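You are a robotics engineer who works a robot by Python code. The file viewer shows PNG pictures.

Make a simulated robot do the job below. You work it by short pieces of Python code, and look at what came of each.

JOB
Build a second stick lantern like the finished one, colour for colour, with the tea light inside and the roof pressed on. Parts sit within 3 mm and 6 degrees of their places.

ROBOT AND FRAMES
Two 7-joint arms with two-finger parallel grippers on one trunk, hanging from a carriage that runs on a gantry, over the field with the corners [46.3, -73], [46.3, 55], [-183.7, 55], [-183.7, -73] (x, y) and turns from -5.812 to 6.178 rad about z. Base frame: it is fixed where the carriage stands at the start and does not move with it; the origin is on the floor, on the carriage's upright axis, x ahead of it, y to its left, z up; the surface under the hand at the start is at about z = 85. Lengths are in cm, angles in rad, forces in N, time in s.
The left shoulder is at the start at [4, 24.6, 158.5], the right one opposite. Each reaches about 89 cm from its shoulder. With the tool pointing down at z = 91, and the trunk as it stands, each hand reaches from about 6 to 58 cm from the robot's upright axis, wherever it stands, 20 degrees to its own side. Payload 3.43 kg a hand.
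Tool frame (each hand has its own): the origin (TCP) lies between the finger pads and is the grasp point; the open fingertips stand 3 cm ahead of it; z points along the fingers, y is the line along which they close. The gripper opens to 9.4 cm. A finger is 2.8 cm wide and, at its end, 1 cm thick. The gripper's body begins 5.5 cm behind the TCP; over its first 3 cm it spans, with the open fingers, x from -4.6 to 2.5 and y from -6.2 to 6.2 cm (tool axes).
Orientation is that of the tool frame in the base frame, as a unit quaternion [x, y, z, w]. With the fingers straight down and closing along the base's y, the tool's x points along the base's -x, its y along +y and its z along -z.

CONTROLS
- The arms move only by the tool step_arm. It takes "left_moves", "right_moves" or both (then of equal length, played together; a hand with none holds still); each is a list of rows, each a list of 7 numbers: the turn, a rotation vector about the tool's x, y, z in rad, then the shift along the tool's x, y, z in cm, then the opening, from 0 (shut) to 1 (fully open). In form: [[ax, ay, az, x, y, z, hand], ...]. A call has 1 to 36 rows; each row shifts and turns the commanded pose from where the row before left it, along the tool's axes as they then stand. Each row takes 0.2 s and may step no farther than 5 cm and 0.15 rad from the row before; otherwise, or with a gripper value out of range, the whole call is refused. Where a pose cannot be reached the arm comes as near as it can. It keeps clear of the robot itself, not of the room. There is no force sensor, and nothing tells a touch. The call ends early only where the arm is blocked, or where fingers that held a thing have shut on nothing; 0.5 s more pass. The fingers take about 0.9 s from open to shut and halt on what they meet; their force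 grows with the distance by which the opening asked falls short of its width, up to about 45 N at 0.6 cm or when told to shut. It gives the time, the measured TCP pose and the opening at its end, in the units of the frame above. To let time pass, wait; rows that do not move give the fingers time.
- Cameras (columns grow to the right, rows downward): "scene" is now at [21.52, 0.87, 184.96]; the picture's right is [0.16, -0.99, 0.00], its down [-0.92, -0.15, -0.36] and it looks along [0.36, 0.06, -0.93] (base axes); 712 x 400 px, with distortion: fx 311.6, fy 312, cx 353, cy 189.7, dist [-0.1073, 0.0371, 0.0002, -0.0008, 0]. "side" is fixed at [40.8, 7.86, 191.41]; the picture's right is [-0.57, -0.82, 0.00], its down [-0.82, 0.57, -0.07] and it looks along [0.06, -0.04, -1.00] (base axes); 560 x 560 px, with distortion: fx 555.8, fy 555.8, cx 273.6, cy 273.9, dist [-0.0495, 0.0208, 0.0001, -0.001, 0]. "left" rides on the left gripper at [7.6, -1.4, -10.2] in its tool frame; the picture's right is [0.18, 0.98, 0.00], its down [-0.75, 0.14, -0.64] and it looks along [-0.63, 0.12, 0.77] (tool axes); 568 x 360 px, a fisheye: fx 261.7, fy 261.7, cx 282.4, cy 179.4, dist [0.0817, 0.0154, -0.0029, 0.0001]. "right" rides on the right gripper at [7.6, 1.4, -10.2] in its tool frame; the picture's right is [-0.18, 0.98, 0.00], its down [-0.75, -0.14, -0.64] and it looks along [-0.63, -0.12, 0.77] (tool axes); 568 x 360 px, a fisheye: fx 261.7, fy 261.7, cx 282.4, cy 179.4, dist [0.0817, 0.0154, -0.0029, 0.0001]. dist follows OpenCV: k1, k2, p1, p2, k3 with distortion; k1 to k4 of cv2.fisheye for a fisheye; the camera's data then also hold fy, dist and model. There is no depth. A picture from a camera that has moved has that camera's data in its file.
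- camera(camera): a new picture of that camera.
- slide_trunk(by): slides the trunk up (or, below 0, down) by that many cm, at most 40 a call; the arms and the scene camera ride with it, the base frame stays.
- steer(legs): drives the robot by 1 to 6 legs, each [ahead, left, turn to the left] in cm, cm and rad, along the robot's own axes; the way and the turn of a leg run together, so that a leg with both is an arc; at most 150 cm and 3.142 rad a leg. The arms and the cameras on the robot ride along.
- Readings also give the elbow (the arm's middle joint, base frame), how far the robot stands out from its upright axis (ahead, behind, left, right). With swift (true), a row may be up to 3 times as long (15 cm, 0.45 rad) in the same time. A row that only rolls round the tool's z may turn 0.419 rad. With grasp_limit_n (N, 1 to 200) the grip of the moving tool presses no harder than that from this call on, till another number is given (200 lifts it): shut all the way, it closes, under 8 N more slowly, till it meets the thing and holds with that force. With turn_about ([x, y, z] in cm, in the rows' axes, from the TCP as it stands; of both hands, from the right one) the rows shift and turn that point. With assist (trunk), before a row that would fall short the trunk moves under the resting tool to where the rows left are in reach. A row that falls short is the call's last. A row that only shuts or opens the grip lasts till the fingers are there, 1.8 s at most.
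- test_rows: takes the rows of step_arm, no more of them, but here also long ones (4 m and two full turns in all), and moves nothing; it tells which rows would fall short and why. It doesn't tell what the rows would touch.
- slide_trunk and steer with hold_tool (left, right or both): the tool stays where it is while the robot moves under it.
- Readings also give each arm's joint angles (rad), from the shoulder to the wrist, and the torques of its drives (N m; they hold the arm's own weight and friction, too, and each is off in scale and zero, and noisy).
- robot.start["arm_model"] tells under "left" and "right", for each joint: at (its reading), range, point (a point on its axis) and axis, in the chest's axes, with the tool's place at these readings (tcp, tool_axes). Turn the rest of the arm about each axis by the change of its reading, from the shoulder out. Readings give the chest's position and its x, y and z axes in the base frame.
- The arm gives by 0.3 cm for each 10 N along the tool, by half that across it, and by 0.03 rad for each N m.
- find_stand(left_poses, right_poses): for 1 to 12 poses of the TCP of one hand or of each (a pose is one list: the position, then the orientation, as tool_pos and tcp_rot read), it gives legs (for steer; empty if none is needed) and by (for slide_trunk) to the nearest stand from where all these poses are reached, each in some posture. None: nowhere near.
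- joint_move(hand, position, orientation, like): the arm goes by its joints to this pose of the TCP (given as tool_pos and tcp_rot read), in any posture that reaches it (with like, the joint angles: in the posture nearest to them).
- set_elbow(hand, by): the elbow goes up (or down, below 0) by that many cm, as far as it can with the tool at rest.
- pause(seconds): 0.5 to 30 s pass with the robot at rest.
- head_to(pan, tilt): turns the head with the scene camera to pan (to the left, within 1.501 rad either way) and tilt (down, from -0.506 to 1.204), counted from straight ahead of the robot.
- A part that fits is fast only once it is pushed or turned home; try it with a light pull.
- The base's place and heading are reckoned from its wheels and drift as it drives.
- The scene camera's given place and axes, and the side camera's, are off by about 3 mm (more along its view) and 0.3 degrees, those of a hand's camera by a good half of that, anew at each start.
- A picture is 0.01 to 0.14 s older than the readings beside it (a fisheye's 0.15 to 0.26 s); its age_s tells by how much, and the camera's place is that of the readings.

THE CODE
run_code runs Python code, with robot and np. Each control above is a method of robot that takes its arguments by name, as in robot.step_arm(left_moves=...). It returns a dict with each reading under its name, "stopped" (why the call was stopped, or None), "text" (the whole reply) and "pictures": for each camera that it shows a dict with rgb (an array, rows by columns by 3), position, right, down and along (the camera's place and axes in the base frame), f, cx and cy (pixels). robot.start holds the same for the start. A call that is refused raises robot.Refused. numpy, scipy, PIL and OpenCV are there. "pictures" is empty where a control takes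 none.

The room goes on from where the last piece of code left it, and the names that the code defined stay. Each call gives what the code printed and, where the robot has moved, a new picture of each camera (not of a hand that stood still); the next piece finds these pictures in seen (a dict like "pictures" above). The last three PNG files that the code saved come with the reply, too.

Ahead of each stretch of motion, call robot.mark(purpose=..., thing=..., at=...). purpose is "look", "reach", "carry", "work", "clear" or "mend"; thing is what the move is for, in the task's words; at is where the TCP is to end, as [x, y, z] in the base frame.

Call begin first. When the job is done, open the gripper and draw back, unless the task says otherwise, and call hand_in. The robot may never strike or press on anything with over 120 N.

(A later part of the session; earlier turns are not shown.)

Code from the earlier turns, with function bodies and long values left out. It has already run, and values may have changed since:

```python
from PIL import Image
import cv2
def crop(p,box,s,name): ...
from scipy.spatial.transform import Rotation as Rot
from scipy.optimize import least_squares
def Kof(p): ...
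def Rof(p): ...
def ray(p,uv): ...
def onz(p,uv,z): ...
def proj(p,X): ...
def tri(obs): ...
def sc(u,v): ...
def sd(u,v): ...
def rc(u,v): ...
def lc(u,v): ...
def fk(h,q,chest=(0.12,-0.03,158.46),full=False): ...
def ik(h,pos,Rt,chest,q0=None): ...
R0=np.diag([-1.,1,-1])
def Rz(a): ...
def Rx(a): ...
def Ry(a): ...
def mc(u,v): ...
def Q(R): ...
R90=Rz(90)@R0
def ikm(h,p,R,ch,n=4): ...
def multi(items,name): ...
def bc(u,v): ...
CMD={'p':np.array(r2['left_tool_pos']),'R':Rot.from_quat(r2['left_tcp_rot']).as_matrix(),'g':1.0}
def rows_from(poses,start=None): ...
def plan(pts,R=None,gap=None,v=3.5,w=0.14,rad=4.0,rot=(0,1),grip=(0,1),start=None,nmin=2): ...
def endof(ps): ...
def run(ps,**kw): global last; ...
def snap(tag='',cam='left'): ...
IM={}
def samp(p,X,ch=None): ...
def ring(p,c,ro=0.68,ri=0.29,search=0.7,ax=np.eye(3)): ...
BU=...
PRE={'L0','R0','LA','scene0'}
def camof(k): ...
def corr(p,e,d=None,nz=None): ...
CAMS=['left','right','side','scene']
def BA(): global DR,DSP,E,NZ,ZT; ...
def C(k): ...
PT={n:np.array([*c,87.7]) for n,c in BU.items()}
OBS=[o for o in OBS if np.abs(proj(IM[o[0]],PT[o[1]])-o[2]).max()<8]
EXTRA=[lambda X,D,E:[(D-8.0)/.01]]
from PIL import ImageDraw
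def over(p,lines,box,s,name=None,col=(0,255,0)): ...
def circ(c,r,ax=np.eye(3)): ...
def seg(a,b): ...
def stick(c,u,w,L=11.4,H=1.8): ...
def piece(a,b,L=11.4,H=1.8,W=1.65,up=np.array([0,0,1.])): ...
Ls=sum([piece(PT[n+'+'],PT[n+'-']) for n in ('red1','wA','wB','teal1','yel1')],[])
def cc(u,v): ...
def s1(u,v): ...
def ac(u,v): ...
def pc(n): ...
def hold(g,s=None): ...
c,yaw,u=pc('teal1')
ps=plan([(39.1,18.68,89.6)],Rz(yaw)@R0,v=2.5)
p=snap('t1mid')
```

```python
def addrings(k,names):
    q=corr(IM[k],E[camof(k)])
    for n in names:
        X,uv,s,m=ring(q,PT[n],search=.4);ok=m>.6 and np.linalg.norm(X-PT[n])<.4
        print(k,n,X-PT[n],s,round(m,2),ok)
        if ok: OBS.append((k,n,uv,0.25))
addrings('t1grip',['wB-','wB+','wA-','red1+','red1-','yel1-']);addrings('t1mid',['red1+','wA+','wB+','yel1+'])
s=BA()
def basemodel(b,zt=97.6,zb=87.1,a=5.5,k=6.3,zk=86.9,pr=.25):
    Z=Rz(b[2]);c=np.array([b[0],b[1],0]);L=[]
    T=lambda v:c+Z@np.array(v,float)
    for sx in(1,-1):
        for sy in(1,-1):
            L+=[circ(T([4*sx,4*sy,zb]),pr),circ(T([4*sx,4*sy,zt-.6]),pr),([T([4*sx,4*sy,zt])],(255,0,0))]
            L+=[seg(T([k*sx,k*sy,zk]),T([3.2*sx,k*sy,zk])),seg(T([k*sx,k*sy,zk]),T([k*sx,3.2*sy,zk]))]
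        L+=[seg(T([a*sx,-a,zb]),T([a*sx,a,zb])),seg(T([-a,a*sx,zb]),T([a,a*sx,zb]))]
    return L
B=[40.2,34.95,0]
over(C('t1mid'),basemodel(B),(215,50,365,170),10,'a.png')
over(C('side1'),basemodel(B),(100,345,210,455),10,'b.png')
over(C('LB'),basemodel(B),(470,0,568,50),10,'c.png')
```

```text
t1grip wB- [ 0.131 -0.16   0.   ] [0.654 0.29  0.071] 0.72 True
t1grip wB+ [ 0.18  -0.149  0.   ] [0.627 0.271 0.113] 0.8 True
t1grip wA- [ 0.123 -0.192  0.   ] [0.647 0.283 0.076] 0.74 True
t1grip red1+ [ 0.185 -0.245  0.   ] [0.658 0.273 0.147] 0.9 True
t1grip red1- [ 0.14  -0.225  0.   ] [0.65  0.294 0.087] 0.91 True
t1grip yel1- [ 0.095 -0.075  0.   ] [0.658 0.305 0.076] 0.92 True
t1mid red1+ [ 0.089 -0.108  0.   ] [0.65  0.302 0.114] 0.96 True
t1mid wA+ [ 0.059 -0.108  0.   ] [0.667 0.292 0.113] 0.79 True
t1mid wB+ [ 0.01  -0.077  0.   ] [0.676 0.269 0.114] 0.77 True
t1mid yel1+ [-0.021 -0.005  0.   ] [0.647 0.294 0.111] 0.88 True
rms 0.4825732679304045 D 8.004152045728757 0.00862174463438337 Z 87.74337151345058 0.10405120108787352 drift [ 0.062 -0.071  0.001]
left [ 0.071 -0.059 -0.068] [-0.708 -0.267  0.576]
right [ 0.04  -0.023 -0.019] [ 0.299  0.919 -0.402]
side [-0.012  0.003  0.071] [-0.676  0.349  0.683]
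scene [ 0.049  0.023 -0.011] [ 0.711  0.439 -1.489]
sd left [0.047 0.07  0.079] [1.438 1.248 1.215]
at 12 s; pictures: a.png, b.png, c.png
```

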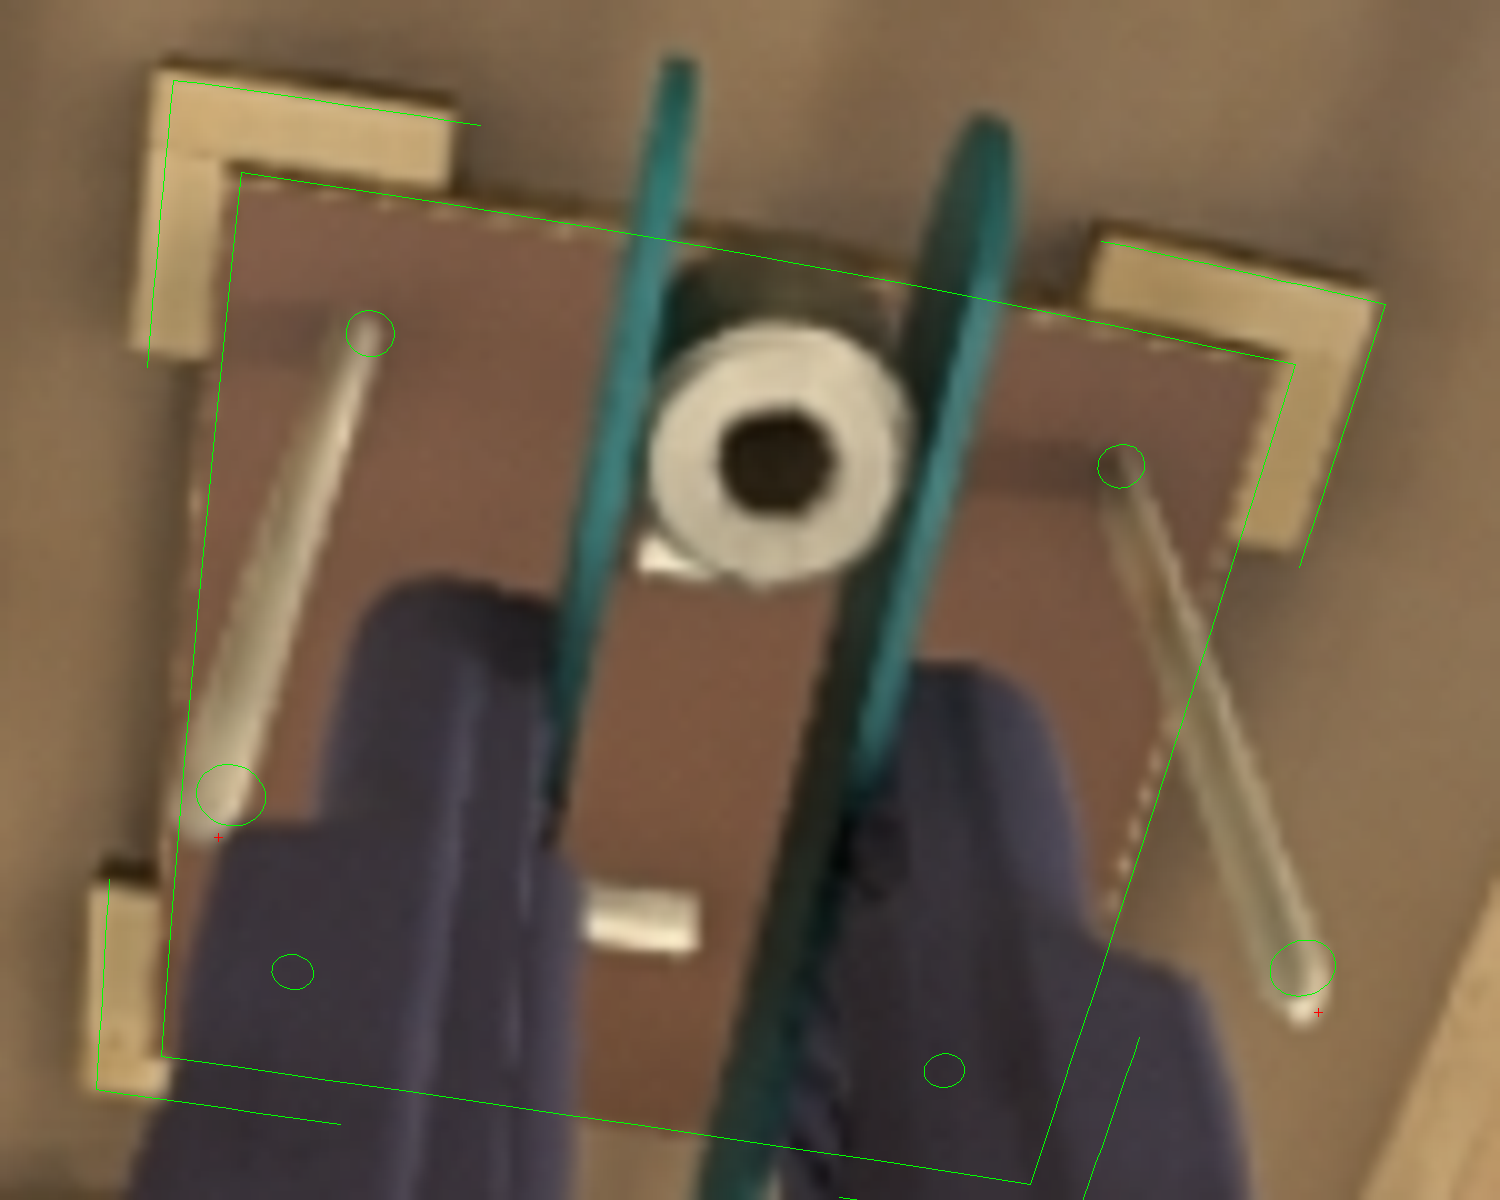

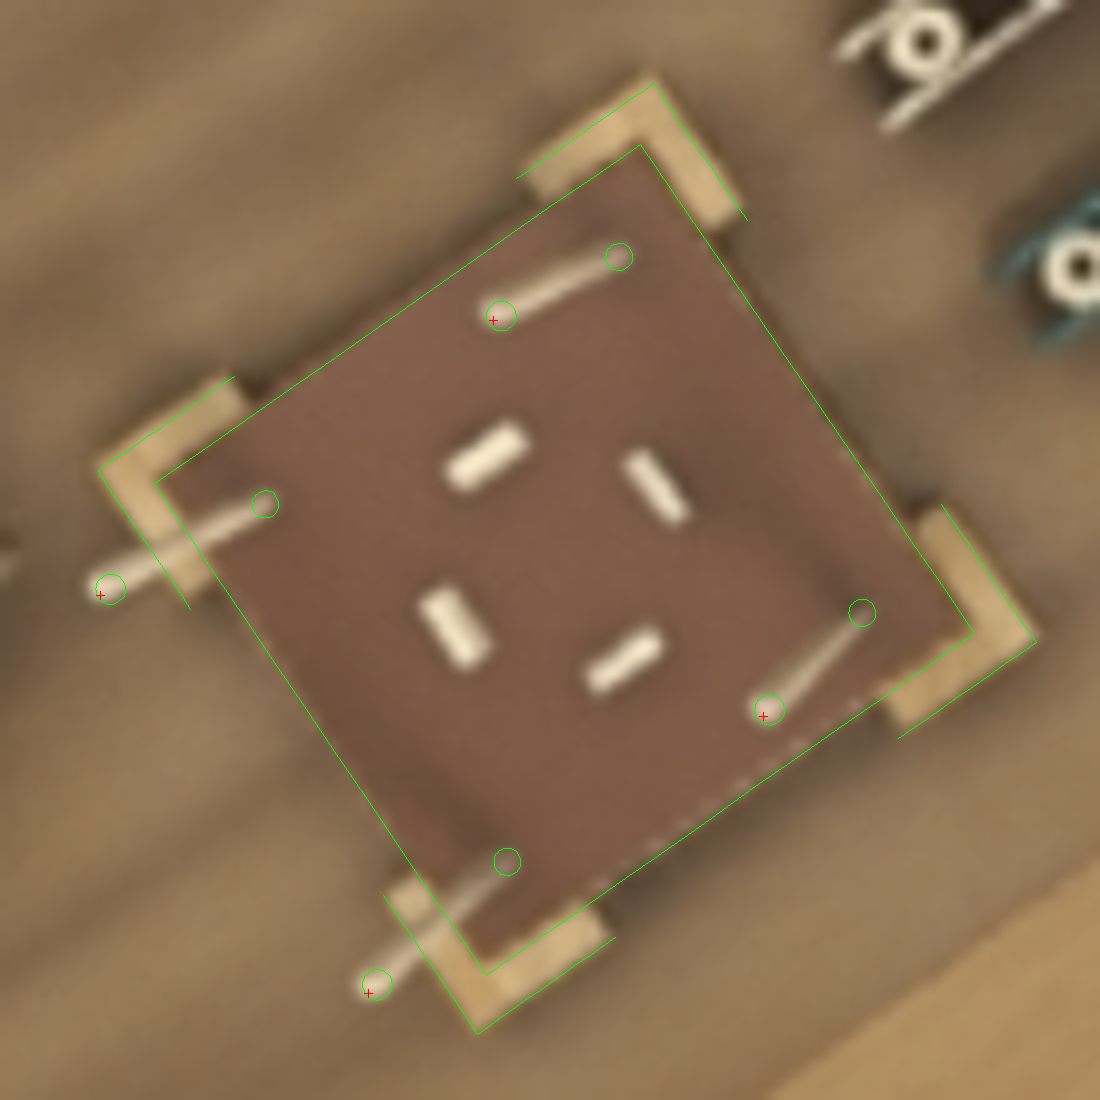

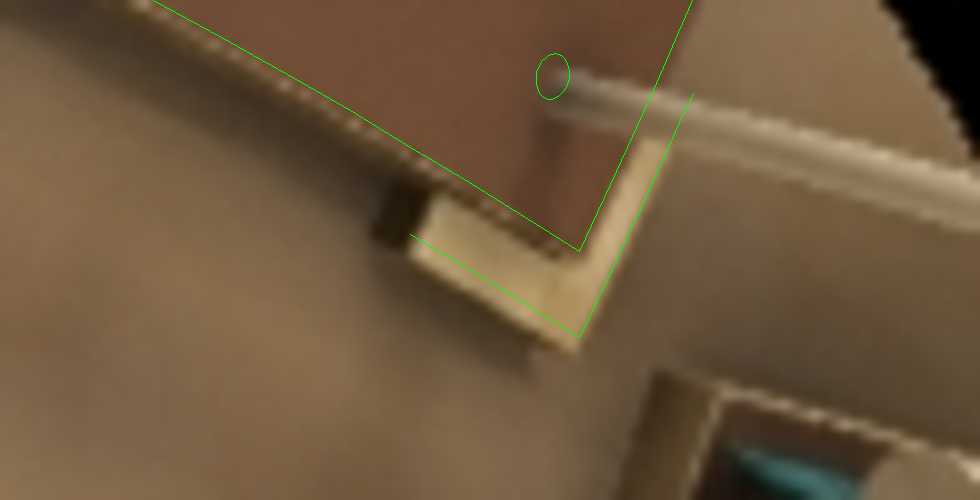

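```python
for k in NZ: print(k,NZ[k][:3],NZ[k][3:]*1000)
def pk(box,s,pts): return (np.array(pts,float)+.5)/s-.5+np.array(box[:2])
q=C('t1mid');bx=(215,50)
print('tips',onz(q,pk(bx,10,[(205,830),(1302,1012)]),97.6))
print('bots',onz(q,pk(bx,10,[(357,332),(1115,468)]),87.1))
print('brk',onz(q,pk(bx,10,[(155,67),(1378,293),(81,1088)]),86.8))
qs=C('side1')
print('side tips',onz(qs,pk((100,345),10,[(496,314),(106,586),(372,985),(765,709)]),97.3))
print('side brk',onz(qs,pk((100,345),10,[(651,75),(1037,636),(477,1033),(93,466)]),86.8))
qg=C('t1grip')
Xn,uvn,s_,m=ring(qg,PT['teal1-'],search=.4);print('near',Xn,uvn,s_)
# teal stick top edges, rectified
def rect(p,c,ax,hx,hy,st=0.01):
    gx=np.arange(-hx,hx,st);gy=np.arange(-hy,hy,st);X=np.array(c)+gx[None,:,None]*ax[:,0]+gy[:,None,None]*ax[:,1]
    return samp(p,X).astype(np.uint8)
I=rect(qg,Xn+[0,4,0],np.array([[0,1,0],[1,0,0],[0,0,1.]]),6.5,1.5);I=np.ascontiguousarray(I)
for y in (150,150-84,150+84,150-67,150+67): cv2.line(I,(0,y),(1300,y),(255,0,0),1)
for x in (250,1050): cv2.circle(I,(x,150),66,(0,255,0),1);cv2.circle(I,(x,150),29,(0,255,0),1)
Image.fromarray(I).save('a.png')
for k in ('t1pre','t1grip','t1mid'):
    p=IM[k];Rm=Rot.from_quat(p['r']['left_tcp_rot']).as_matrix();Rc=p['cmd']['R']
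    pf,Rf=fk('left',p['r']['left_joint angles'],np.array([4.04,-21.89,149.56]))
    print(k,Rm.T@(p['position']-p['r']['left_tool_pos']),Rc.T@(C(k)['position']-p['cmd']['p']),Rot.from_matrix(Rc.T@Rof(p)).as_euler('xyz'),Rot.from_matrix(Rc.T@Rof(C(k))).as_euler('xyz'),pf-p['cmd']['p'],Rot.from_matrix(Rf@Rc.T).as_rotvec())
```

```text
L0 [ 0.028  0.042 -0.011] [ 0.769 -0.35   0.161]
LA [-0.017 -0.056  0.011] [-0.636  0.163  0.   ]
LB [-0.01   0.027  0.044] [0.258 0.022 0.636]
R0 [-0.004  0.008 -0.   ] [0.124 0.052 0.225]
scene0 [-0.    -0.002  0.004] [-0.04  -0.09   0.114]
scene1 [-0.001 -0.    -0.003] [-0.012  0.037 -0.037]
side0 [ 0.  0. -0.] [ 0.  0. -0.]
t1grip [-0.069  0.068  0.02 ] [ 0.455 -0.339  2.564]
t1mid [ 0.021 -0.008 -0.037] [-0.14  -0.03   0.798]
t1pre [ 0.052 -0.08  -0.024] [-0.303  0.033 -4.312]
tips [[44.301 30.906 97.6  ]
 [36.322 30.967 97.6  ]]
bots [[44.338 30.953 87.1  ]
 [36.261 30.982 87.1  ]]
brk [[46.713 28.568 86.8  ]
 [33.981 28.574 86.8  ]
 [46.718 41.329 86.8  ]]
side tips [[44.271 30.934 97.3  ]
 [44.281 38.885 97.3  ]
 [36.266 38.927 97.3  ]
 [36.273 30.932 97.3  ]]
side brk [[46.661 28.621 86.8  ]
 [33.978 28.589 86.8  ]
 [33.917 41.284 86.8  ]
 [46.645 41.304 86.8  ]]
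near [39.03  15.91  87.743] [292.31   95.376] [0.646 0.292 0.074]
t1pre [  7.419  -1.449 -10.355] [  7.4    -1.328 -10.38 ] [-0.693 -0.001  1.386] [-0.693 -0.001  1.391] [0.034 0.115 0.099] [-0.003 -0.002 -0.001]
t1grip [  7.628  -1.436 -10.306] [  7.467  -1.313 -10.314] [-0.698  0.001  1.384] [-0.699  0.     1.382] [0.105 0.017 0.133] [-0.001 -0.002  0.001]
t1mid [  7.484  -1.332 -10.429] [  7.498  -1.157 -10.367] [-0.696 -0.002  1.39 ] [-0.696 -0.002  1.39 ] [0.045 0.032 0.221] [-0.    -0.004 -0.004]
at 12 s; pictures: a.png
```

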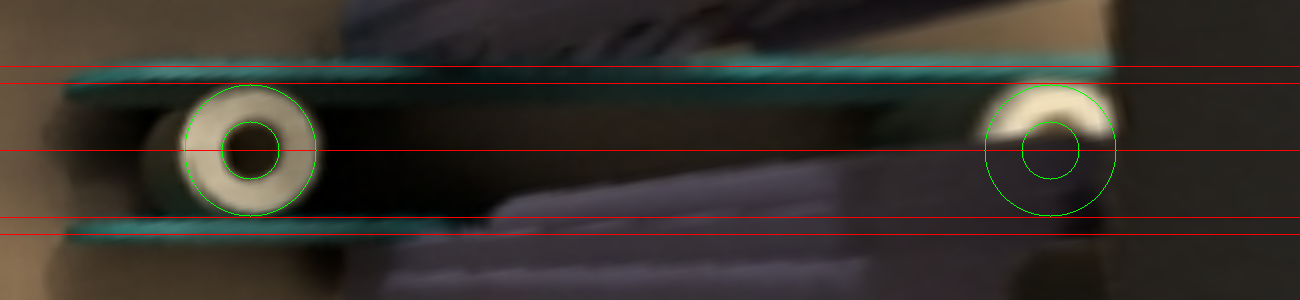

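```python
import inspect
NZS=np.array([.07,.07,.06,.002,.002,.005])
def BA():
    global E,DR,NZ,DSP,ZT
    ks=sorted({o[0] for o in OBS});ns=sorted({o[1] for o in OBS})
    grp={k:[o for o in OBS if o[0]==k] for k in ks}
    def un(x):
        E={c:x[6*i:6*i+6] for i,c in enumerate(CAMS)};DR=x[24:27];D,Z=x[27:29];o=29
        NZ={k:x[o+6*i:o+6*i+6] for i,k in enumerate(ks)};o+=6*len(ks)
        return E,DR,D,Z,NZ,{n:x[o+3*i:o+3*i+3] for i,n in enumerate(ns)}
    def f(x):
        E,DR,D,Z,NZ,X=un(x);r=[]
        for k in ks:
            q=corr(IM[k],E[camof(k)],DR if k in PRE else None,NZ[k])
            r.append(((proj(q,[X[o[1]] for o in grp[k]]).reshape(-1,2)-[o[2] for o in grp[k]])/np.array([[o[3]] for o in grp[k]])).ravel())
        for k in ks: r.append(NZ[k]/(NZS*(1e-2 if camof(k)=='side' else .3 if camof(k)=='scene' else 1)))
        for c in CAMS: r.append(E[c]/(np.array([.12]*3+[.002]*3)*(1 if c in('left','right') else 2)))
        r.append(DR/[.15,.15,.002])
        for n in ns:
            if n in BU:
                r.append([(X[n][2]-Z)/.01])
                if n[-1]=='+': r.append([(np.linalg.norm(X[n]-X[n[:-1]+'-'])-D)/.005])
        for g in EXTRA: r.append(g(X,D,E))
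        return np.concatenate(r)
    x0=np.r_[np.zeros(27),8,87.7,np.zeros(6*len(ks)),np.concatenate([PT[n] for n in ns])]
    s=least_squares(f,x0,x_scale='jac',max_nfev=15);E,DR,DSP,ZT,NZ,X=un(s.x);PT.update(X)
    sd_=np.sqrt(np.diag(np.linalg.inv(s.jac.T@s.jac)))
    print('rms',np.sqrt(np.mean(s.fun[:2*len(OBS)]**2)),'D',DSP,sd_[27],'Z',ZT,sd_[28],'drift',DR)
    for c in CAMS: print(c,E[c][:3],E[c][3:]*1000)
    print('sd left',sd_[:3],sd_[3:6]*1000)
    return s
for n,v in {'k+-':(46.7,28.6,86.8),'k--':(34,28.6,86.8),'k-+':(34,41.3,86.8),'k++':(46.7,41.3,86.8),'p+-':(44.3,30.9,97.6),'p--':(36.3,30.9,97.6),'p++':(44.3,38.9,97.6),'p-+':(36.3,38.9,97.6)}.items(): PT[n]=np.array(v)
for n,uv in zip(['k+-','k--','k++','p+-','p--'],pk(bx,10,[(155,67),(1378,293),(81,1088),(205,830),(1302,1012)])): OBS.append(('t1mid',n,uv,.4))
for n,uv in zip(['k+-','k--','k-+','k++','p+-','p++','p-+','p--'],pk((100,345),10,[(651,75),(1037,636),(477,1033),(93,466),(492,316),(101,589),(368,989),(762,712)])): OBS.append(('side0',n,uv,.3))
OBS.append(('LB','k++',pk((470,0),10,[(578,356)])[0],.4))
for n,uv in (('p++',(410,425)),('p+-',(618,461)),('p--',(539,685)),('p-+',(323,647))): OBS.append(('scene1',n,np.array(s1(*uv)),.4))
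s=BA()
for k in NZ: print(k,NZ[k][:3],NZ[k][3:]*1000)
for n in PT: print(n,PT[n])
```

```text
code20:28: RuntimeWarning: invalid value encountered in sqrt
  sd_=np.sqrt(np.diag(np.linalg.inv(s.jac.T@s.jac)))
rms 0.3588922888900886 D 8.002627256531136 0.008763656677001883 Z 87.74818104647667 0.10723098900467111 drift [ 0.054 -0.043  0.   ]
left [ 0.069 -0.053 -0.057] [-0.815 -0.314  0.021]
right [ 0.037 -0.002  0.006] [-0.039  0.518 -0.02 ]
side [-0.074 -0.005  0.072] [-0.716  0.784  1.38 ]
scene [ 0.053  0.022 -0.061] [ 0.985  0.404 -1.597]
sd left [0.055 0.075 0.083] [1.481 1.428 1.466]
L0 [ 0.018  0.035 -0.004] [ 1.302 -0.453  0.658]
LA [-0.016 -0.055 -0.003] [-0.8    0.393  0.637]
LB [-0.004  0.035  0.049] [ 0.451 -0.263  1.378]
R0 [ 0.003  0.012 -0.001] [ 0.371 -0.109  2.166]
scene0 [ 0.001 -0.     0.   ] [-0.011 -0.072  0.087]
scene1 [-0.001 -0.    -0.   ] [-0.006  0.046  0.101]
side0 [ 0.  0. -0.] [-0.  0. -0.]
t1grip [-0.059  0.065  0.027] [ 0.419 -0.284  2.335]
t1mid [ 0.032 -0.019 -0.039] [ 0.064 -0.145  1.29 ]
t1pre [ 0.025 -0.075 -0.028] [ 0.038 -0.6   -7.627]
red1+ [56.324 26.251 87.747]
red1- [53.988 18.597 87.749]
wA+ [50.403 26.319 87.746]
wA- [50.105 18.322 87.749]
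wB+ [44.217 23.925 87.75 ]
wB- [44.494 15.926 87.748]
teal1+ [39.16  23.92  87.748]
teal1- [39.153 15.917 87.748]
yel1+ [33.885 20.917 87.749]
yel1- [33.596 12.919 87.748]
wC+ [54.89  10.911 87.748]
wC- [54.621  2.913 87.748]
red2+ [49.41  10.9   87.748]
red2- [49.692  2.902 87.748]
yel2+ [44.34  10.904 87.748]
yel2- [44.365  2.901 87.749]
teal2+ [39.3   10.915 87.748]
teal2- [38.994  2.918 87.748]
k+- [46.713 28.59  86.84 ]
k-- [34.004 28.588 86.799]
k-+ [ -261.589  1472.818 -4395.391]
k++ [46.696 41.252 86.965]
p+- [44.318 30.959 97.532]
p-- [36.335 30.951 97.606]
p++ [44.309 38.823 97.822]
p-+ [36.305 38.928 97.637]
at 12 s; pictures: none, as the robot has not moved
```

```python
OBS=[o for o in OBS if o[1]!='k-+']
B=[40.32,34.95,0.0];KB=np.array([40.355,34.935,86.85]);KH=6.35;ZTIP=97.6;ZB=87.15
def basemodel(b=None,zt=97.6,zb=87.15,a=5.55,pr=.24):
    b=b or B;Z=Rz(b[2]);c=np.array([b[0],b[1],0]);L=[];k=KH
    T=lambda v:c+Z@np.array(v,float)
    for sx in(1,-1):
        for sy in(1,-1):
            L+=[circ(T([4*sx,4*sy,zb]),pr),circ(T([4*sx,4*sy,zt-.5]),pr),([T([4*sx,4*sy,zt])],(255,0,0))]
            L+=[seg(KB+[k*sx,k*sy,0],KB+[3.4*sx,k*sy,0]),seg(KB+[k*sx,k*sy,0],KB+[k*sx,3.4*sy,0])]
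    return L
def setheld(q,Xn,u):
    """near ring centre and axis (near to far) of the held piece, kept in the camera's frame"""
    R=Rof(q);HELD.update(n=R.T@(Xn-q['position']),u=R.T@u)
HELD={}
qg=C('t1grip');Xn,uvn,s_,m=ring(qg,PT['teal1-'],search=.4);setheld(qg,Xn,Rz(90.35)@[1,0,0]);print(HELD)
def heldat(q):
    R=Rof(q);n=q['position']+R@HELD['n'];u=R@HELD['u'];return n+4*u,u
def goal(q,cen,yaw,gain=1.0):
    c,u=heldat(q);dy=(yaw-np.degrees(np.arctan2(u[1],u[0]))+180)%360-180
    print('held centre',c,'off',c-cen,'yaw off',round(-dy,2),'pitch',round(np.degrees(u[2]),2))
    Z=Rz(dy*gain);return np.array(cen)+Z@(CMD['p']-c),Z@CMD['R']
g,Rg=goal(C('t1mid'),np.array([44.32,34.95,100.0]),90);print(g)
run(plan([g],Rg,v=2.5))
p=snap('t1hov')
def edgeobs(q,edges,srch=.35):
    out=[]
    for X,nrm,tan in edges:
        uv=proj(q,X)
        if not(4<uv[0]<564 and 4<uv[1]<356): continue
        t=np.arange(-srch-.15,srch+.151,.01)
        I=samp(q,X+t[None,:,None]*nrm+np.linspace(-.2,.2,7)[:,None,None]*tan).mean(0);G=I[:,1]
        from scipy.ndimage import gaussian_filter1d as gf
        d=-gf(G,5,order=1);j=15+np.argmax(d[15:-15])
        a,b=I[j-15],I[j+15]
        if a[1]-b[1]>14 and a[0]-a[2]>45 and 0.78<a[1]/a[0]<.9 and b[0]-b[2]>12 and 16<j<len(t)-17: out.append((X,nrm,tan,proj(q,X+t[j]*nrm)))
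    return out
def bracket_edges():
    ed=[];ex,ey=np.eye(3)[:2]
    for sx in(1,-1):
        for sy in(1,-1):
            for a in np.arange(3.9,6.0,.4):
                ed+=[(KB+[a*sx,KH*sy,0],ey*sy,ex),(KB+[KH*sx,a*sy,0],ex*sx,ey)]
    return ed
def locate(k,rings=(),pts=(),edges=True,nzs=None):
    nz=np.zeros(6);nzs=NZS if nzs is None else nzs
    for it in range(2):
        q=corr(IM[k],E['left'],None,nz);eo=edgeobs(q,bracket_edges(),.35 if it==0 else .2) if edges else [];po=[(np.array(X),uv,.4) for X,uv in pts];used=[]
        for n in rings:
            u=proj(q,PT[n])
            if 8<u[0]<560 and 8<u[1]<350:
                X,uv,s,m=ring(q,PT[n],search=.4)
                if m>.65 and np.linalg.norm(X-PT[n])<.45 and .6<s[0]<.7 and .24<s[1]<.33: po.append((PT[n],uv,.3));used.append(n)
        def f(x):
            q=corr(IM[k],E['left'],None,x);r=[]
            for X,nr,ta,uv in eo:
                a,b=proj(q,[X,X+.1*ta]);t=(b-a)/np.linalg.norm(b-a);r.append((t[0]*(uv-a)[1]-t[1]*(uv-a)[0])/.5)
            for X,uv,sg in po: r+=list((proj(q,X)-uv)/sg)
            r=np.array(r);r=np.sign(r)*np.sqrt(2*np.log1p(r*r/2))
            return np.r_[r,x/nzs]
        s=least_squares(f,nz,x_scale=nzs);nz=s.x
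    NZ[k]=nz;print('locate',k,len(eo),'edges',used,'nz',nz[:3],nz[3:]*1000,'rms',round(float(np.sqrt(np.mean(s.fun[:-6]**2))),2) if len(s.fun)>6 else None)
    return C(k)
def heldmodel(q):
    c,u=heldat(q);return [(circ(c+s*4*u,r),(0,255,255)) for s in(1,-1) for r in(.29,.66)]
z0=NZ['t1mid'].copy();locate('t1mid');NZ['t1mid']=z0
q=locate('t1hov',['red1+','wA+','wB+']);goal(q,np.array([44.32,34.95,100.0]),90)
over(q,basemodel()+heldmodel(q),(220,0,450,235),6,'a.png')
```

```text
{'n': array([ 0.484, -4.104, 12.451]), 'u': array([-0.185,  0.752,  0.633])}
held centre [ 41.36   30.183 101.168] off [-2.96  -4.767  1.168] yaw off -0.24 pitch -0.14
[ 44.465  33.767 101.832]
t 13.5 n 4 cmd [ 44.465  33.767 101.832] err [-0.035  0.123 -0.032] rot [ 0.    -0.003 -0.006] gap 1.65 stopped None
   q [0.199, 0.246, 0.49, 1.428, 0.677, -1.761, 0.368] tau [7.12, 11.6, 0.33, 6.84, 0.08, -0.11, 0.11] chest [4.05, -21.89, 149.56]
locate t1mid 32 edges [] nz [ 0.013 -0.02  -0.019] [-0.422 -0.554  0.621] rms 0.21
locate t1hov 36 edges [] nz [-0.087  0.084 -0.03 ] [ 1.394  1.463 -1.23 ] rms 0.25
held centre [44.432 35.076 99.948] off [ 0.112  0.126 -0.052] yaw off -0.17 pitch -0.08
at 13 s; pictures: scene, left, side, a.png
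```

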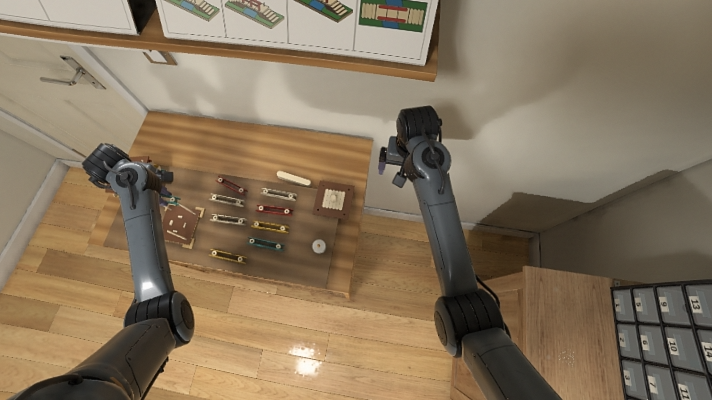

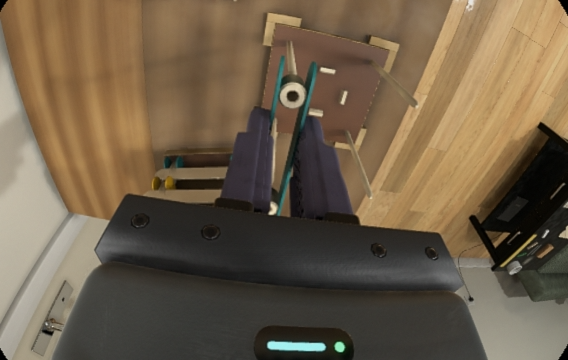

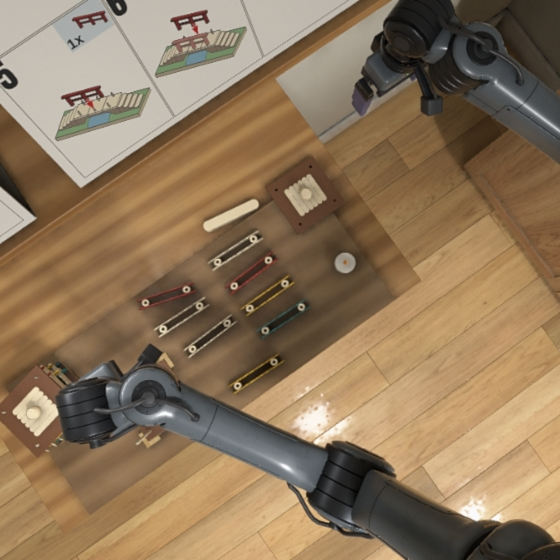

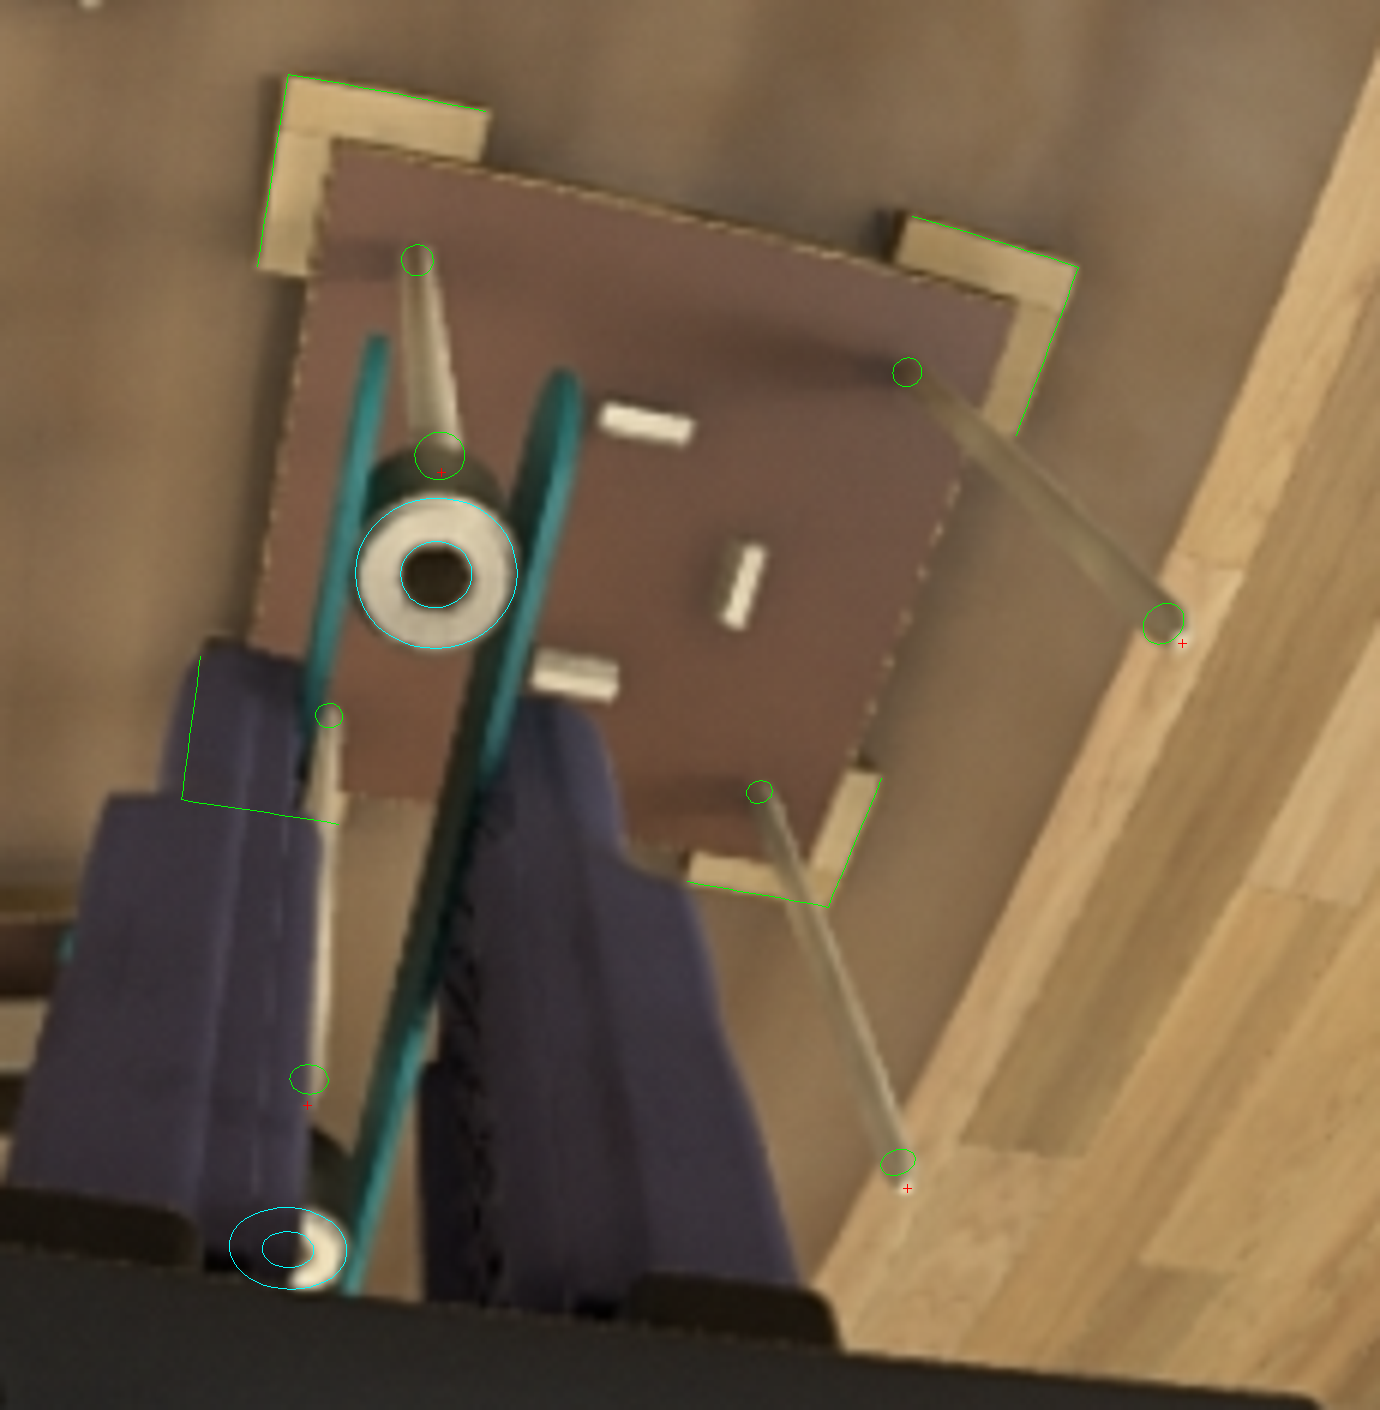

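```python
g,Rg=goal(q,np.array([44.32,34.95,100.0]),90)
def down(g,Rg,dzs,gap=None): return [(g+[0,0,-d],Rg,CMD['g'] if gap is None else gap/9.4) for d in dzs]
run(down(g,Rg,[.2,.45,.75,1.1,1.6,2.3,3.0]))
p=snap('t1in');q=locate('t1in');goal(q,np.array([44.32,34.95,97.0]),90)
over(q,basemodel()+heldmodel(q),(220,0,470,235),5,'a.png')
```

```text
held centre [44.432 35.076 99.948] off [ 0.112  0.126 -0.052] yaw off -0.17 pitch -0.08
t 15.3 n 7 cmd [44.357 33.641 98.884] err [0.073 0.039 0.036] rot [-0.001 -0.001 -0.004] gap 1.65 stopped None
   q [0.218, 0.202, 0.532, 1.36, 0.665, -1.672, 0.349] tau [7.06, 10.51, 0.15, 6.98, -0.03, 0.06, 0.05] chest [4.05, -21.89, 149.56]
locate t1in 35 edges [] nz [-0.047  0.075  0.225] [4.002 3.559 0.734] rms 0.45
held centre [44.302 34.84  97.196] off [-0.018 -0.11   0.196] yaw off 0.33 pitch -0.01
at 15 s; pictures: scene, left, side, a.png
```

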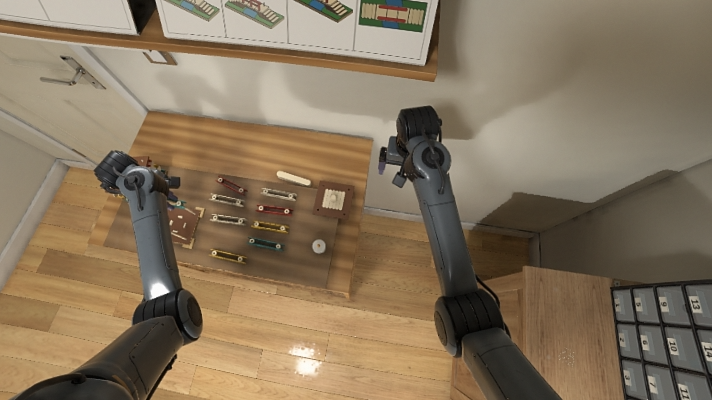

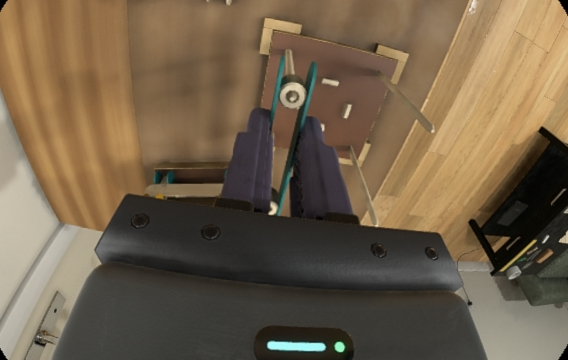

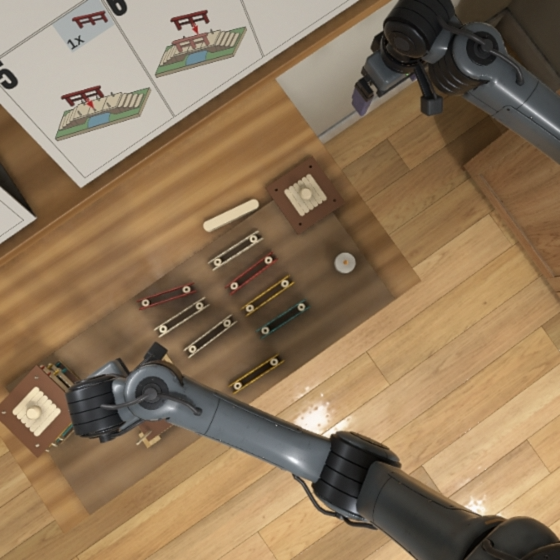

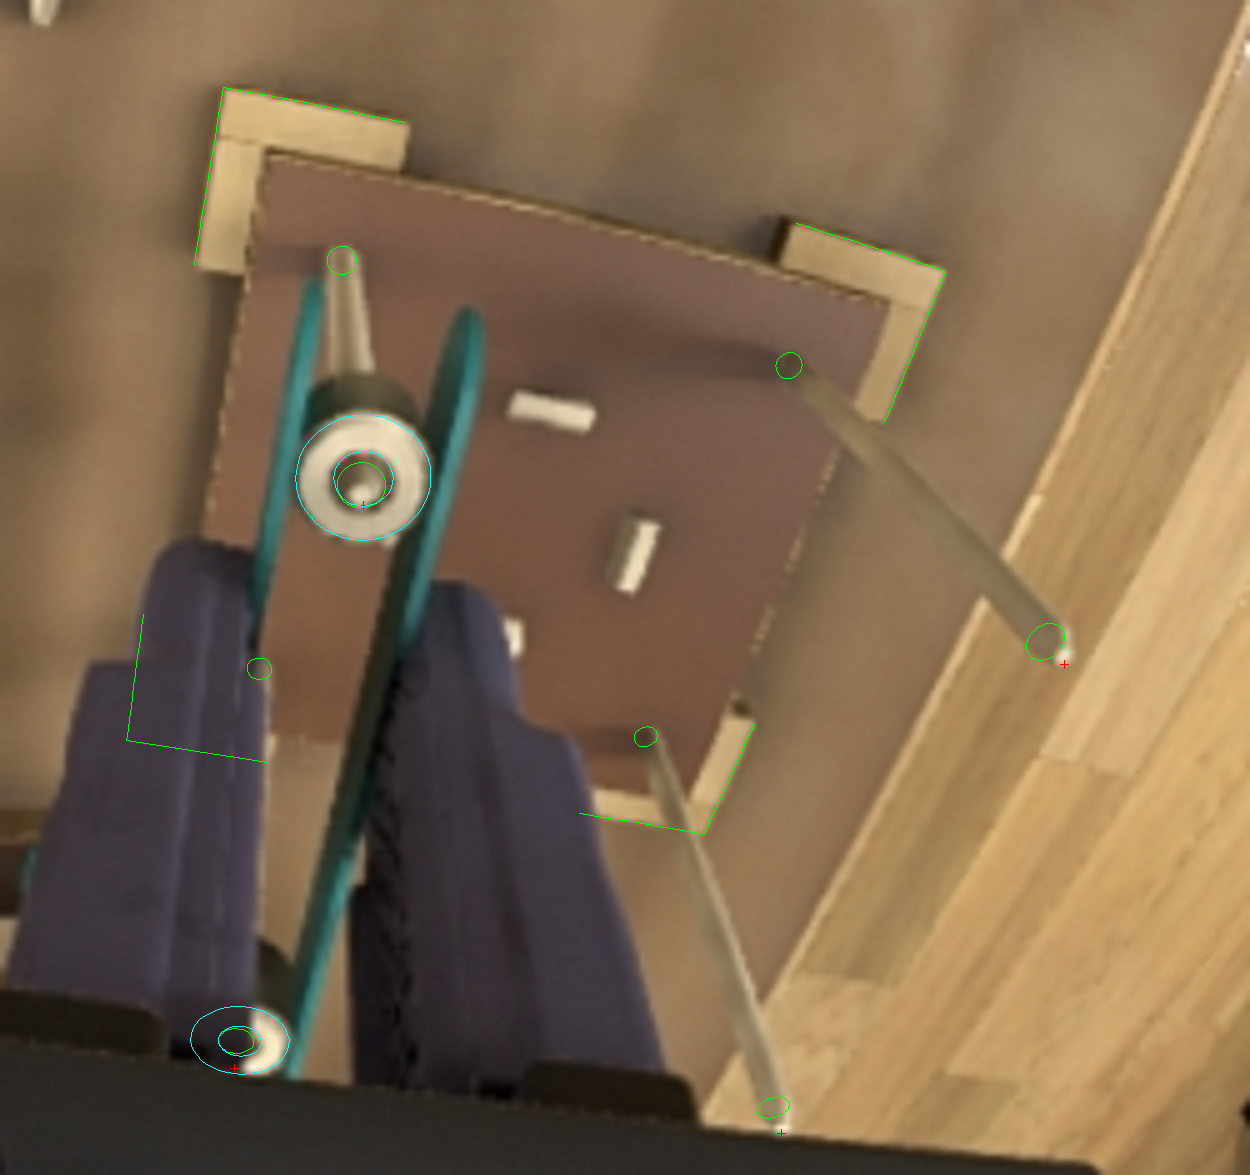

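```python
ps=plan([CMD['p']+[0.0,0.04,-8.02]],v=1.3)
run(ps)
p=snap('t1down');q=locate('t1down');goal(q,np.array([44.32,34.95,88.95]),90)
over(q,basemodel()+heldmodel(q),(200,0,568,235),4,'a.png')
```

```text
t 17.2 n 8 cmd [44.357 33.681 90.864] err [0.033 0.099 0.086] rot [-0.001 -0.001 -0.004] gap 1.65 stopped None
   q [0.309, 0.134, 0.691, 1.101, 0.567, -1.396, 0.318] tau [7.61, 9.44, -0.63, 6.69, -0.05, 0.03, 0.0] chest [4.05, -21.89, 149.56]
locate t1down 34 edges [] nz [-0.121  0.054 -0.007] [1.026 1.473 0.592] rms 0.31
held centre [44.276 34.889 89.14 ] off [-0.044 -0.061  0.19 ] yaw off 0.3 pitch -0.16
at 17 s; pictures: scene, left, side, a.png
```

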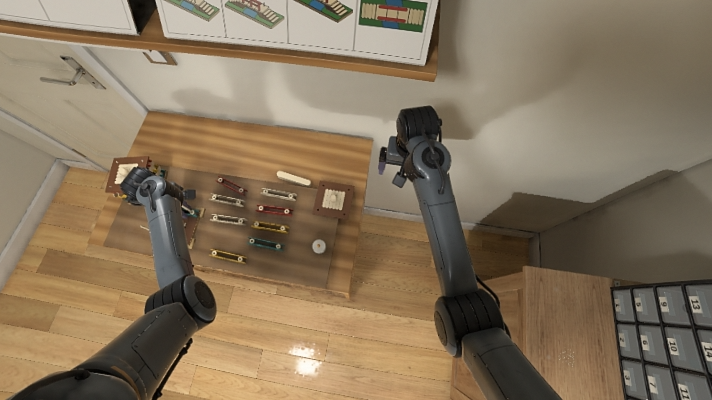

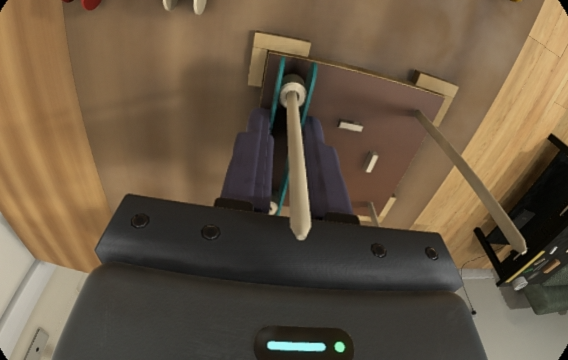

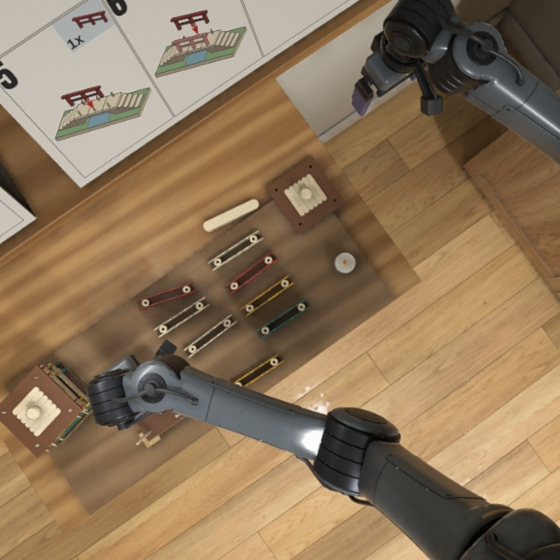

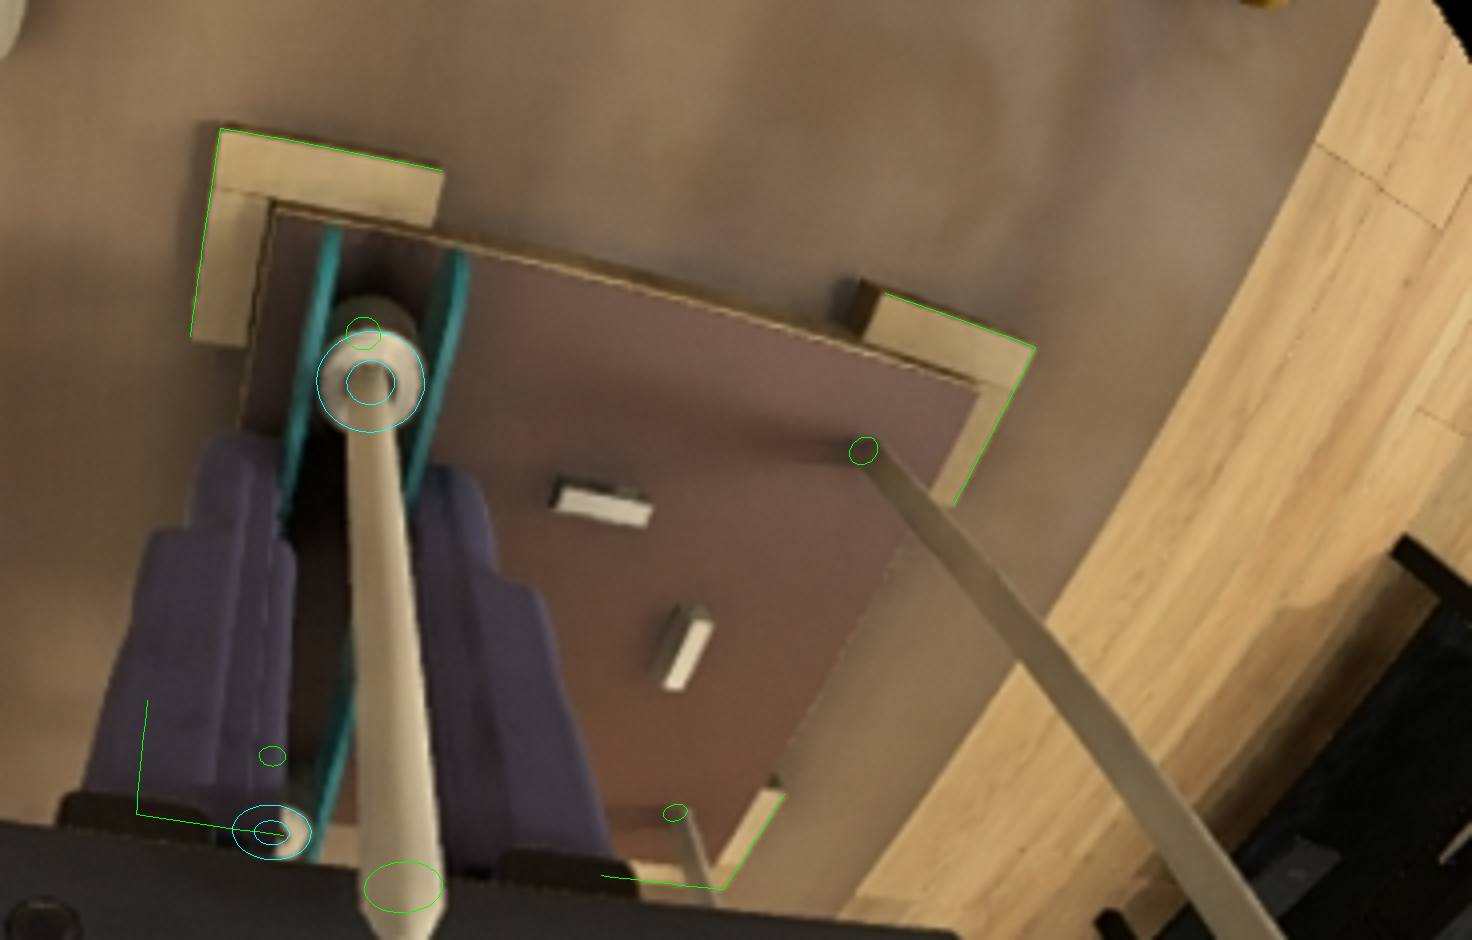

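```python
robot.mark(purpose="clear",thing="first teal wall piece",at=[44.4,33.7,102])
run(hold(3.2));p=snap('t1rel')
c,yaw,u=pc('teal2');tg=c-1.05*u;tg[2]=89.6;BIAS=np.array([0.0,-0.12,0])
ps=plan([CMD['p']+[0,0,11.5],(43.5,25,102.3),(tg[0],tg[1]+1,99),tg+BIAS+[0,0,4.5]],Rz(yaw)@R0,gap=3.6,rad=[2.5,4,4],rot=(.35,1),grip=(.35,.6))
k=next(i for i,x in enumerate(ps) if x[0][2]>101.3)+1
run(ps[:k])
robot.mark(purpose="reach",thing="second teal wall piece",at=tg.round(1).tolist())
run(ps[k:])
p=snap('t2pre')
multi([(IM['t1down'],(240,40,350,140),7),(IM['t1rel'],(240,40,350,140),7)],'a.png')
```

```text
t 17.9 n 1 cmd [44.357 33.681 90.864] err [0.033 0.099 0.086] rot [-0.001 -0.001 -0.004] gap 3.23 stopped None
   q [0.309, 0.134, 0.691, 1.101, 0.567, -1.396, 0.318] tau [7.65, 10.31, -1.05, 7.19, 0.07, -0.04, 0.07] chest [4.05, -21.89, 149.56]
t 19.2 n 4 cmd [ 44.277  32.877 101.892] err [ 0.083 -0.007  0.158] rot [ 0.    -0.003 -0.004] gap 3.23 stopped None
   q [0.178, 0.241, 0.461, 1.464, 0.703, -1.778, 0.384] tau [7.01, 11.72, 0.85, 6.44, -0.16, -0.09, 0.07] chest [4.05, -21.89, 149.56]
t 22.1 n 10 cmd [39.107  5.747 94.1  ] err [-0.157  0.253  0.   ] rot [ 0.     0.    -0.001] gap 3.52 stopped None
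   q [-0.173, 0.038, -0.113, 1.759, 0.88, -1.593, 0.77] tau [3.16, -0.13, 0.19, 6.78, -0.07, -0.02, 0.01] chest [4.05, -21.88, 149.6]
at 22 s; pictures: scene, left, side, a.png
```

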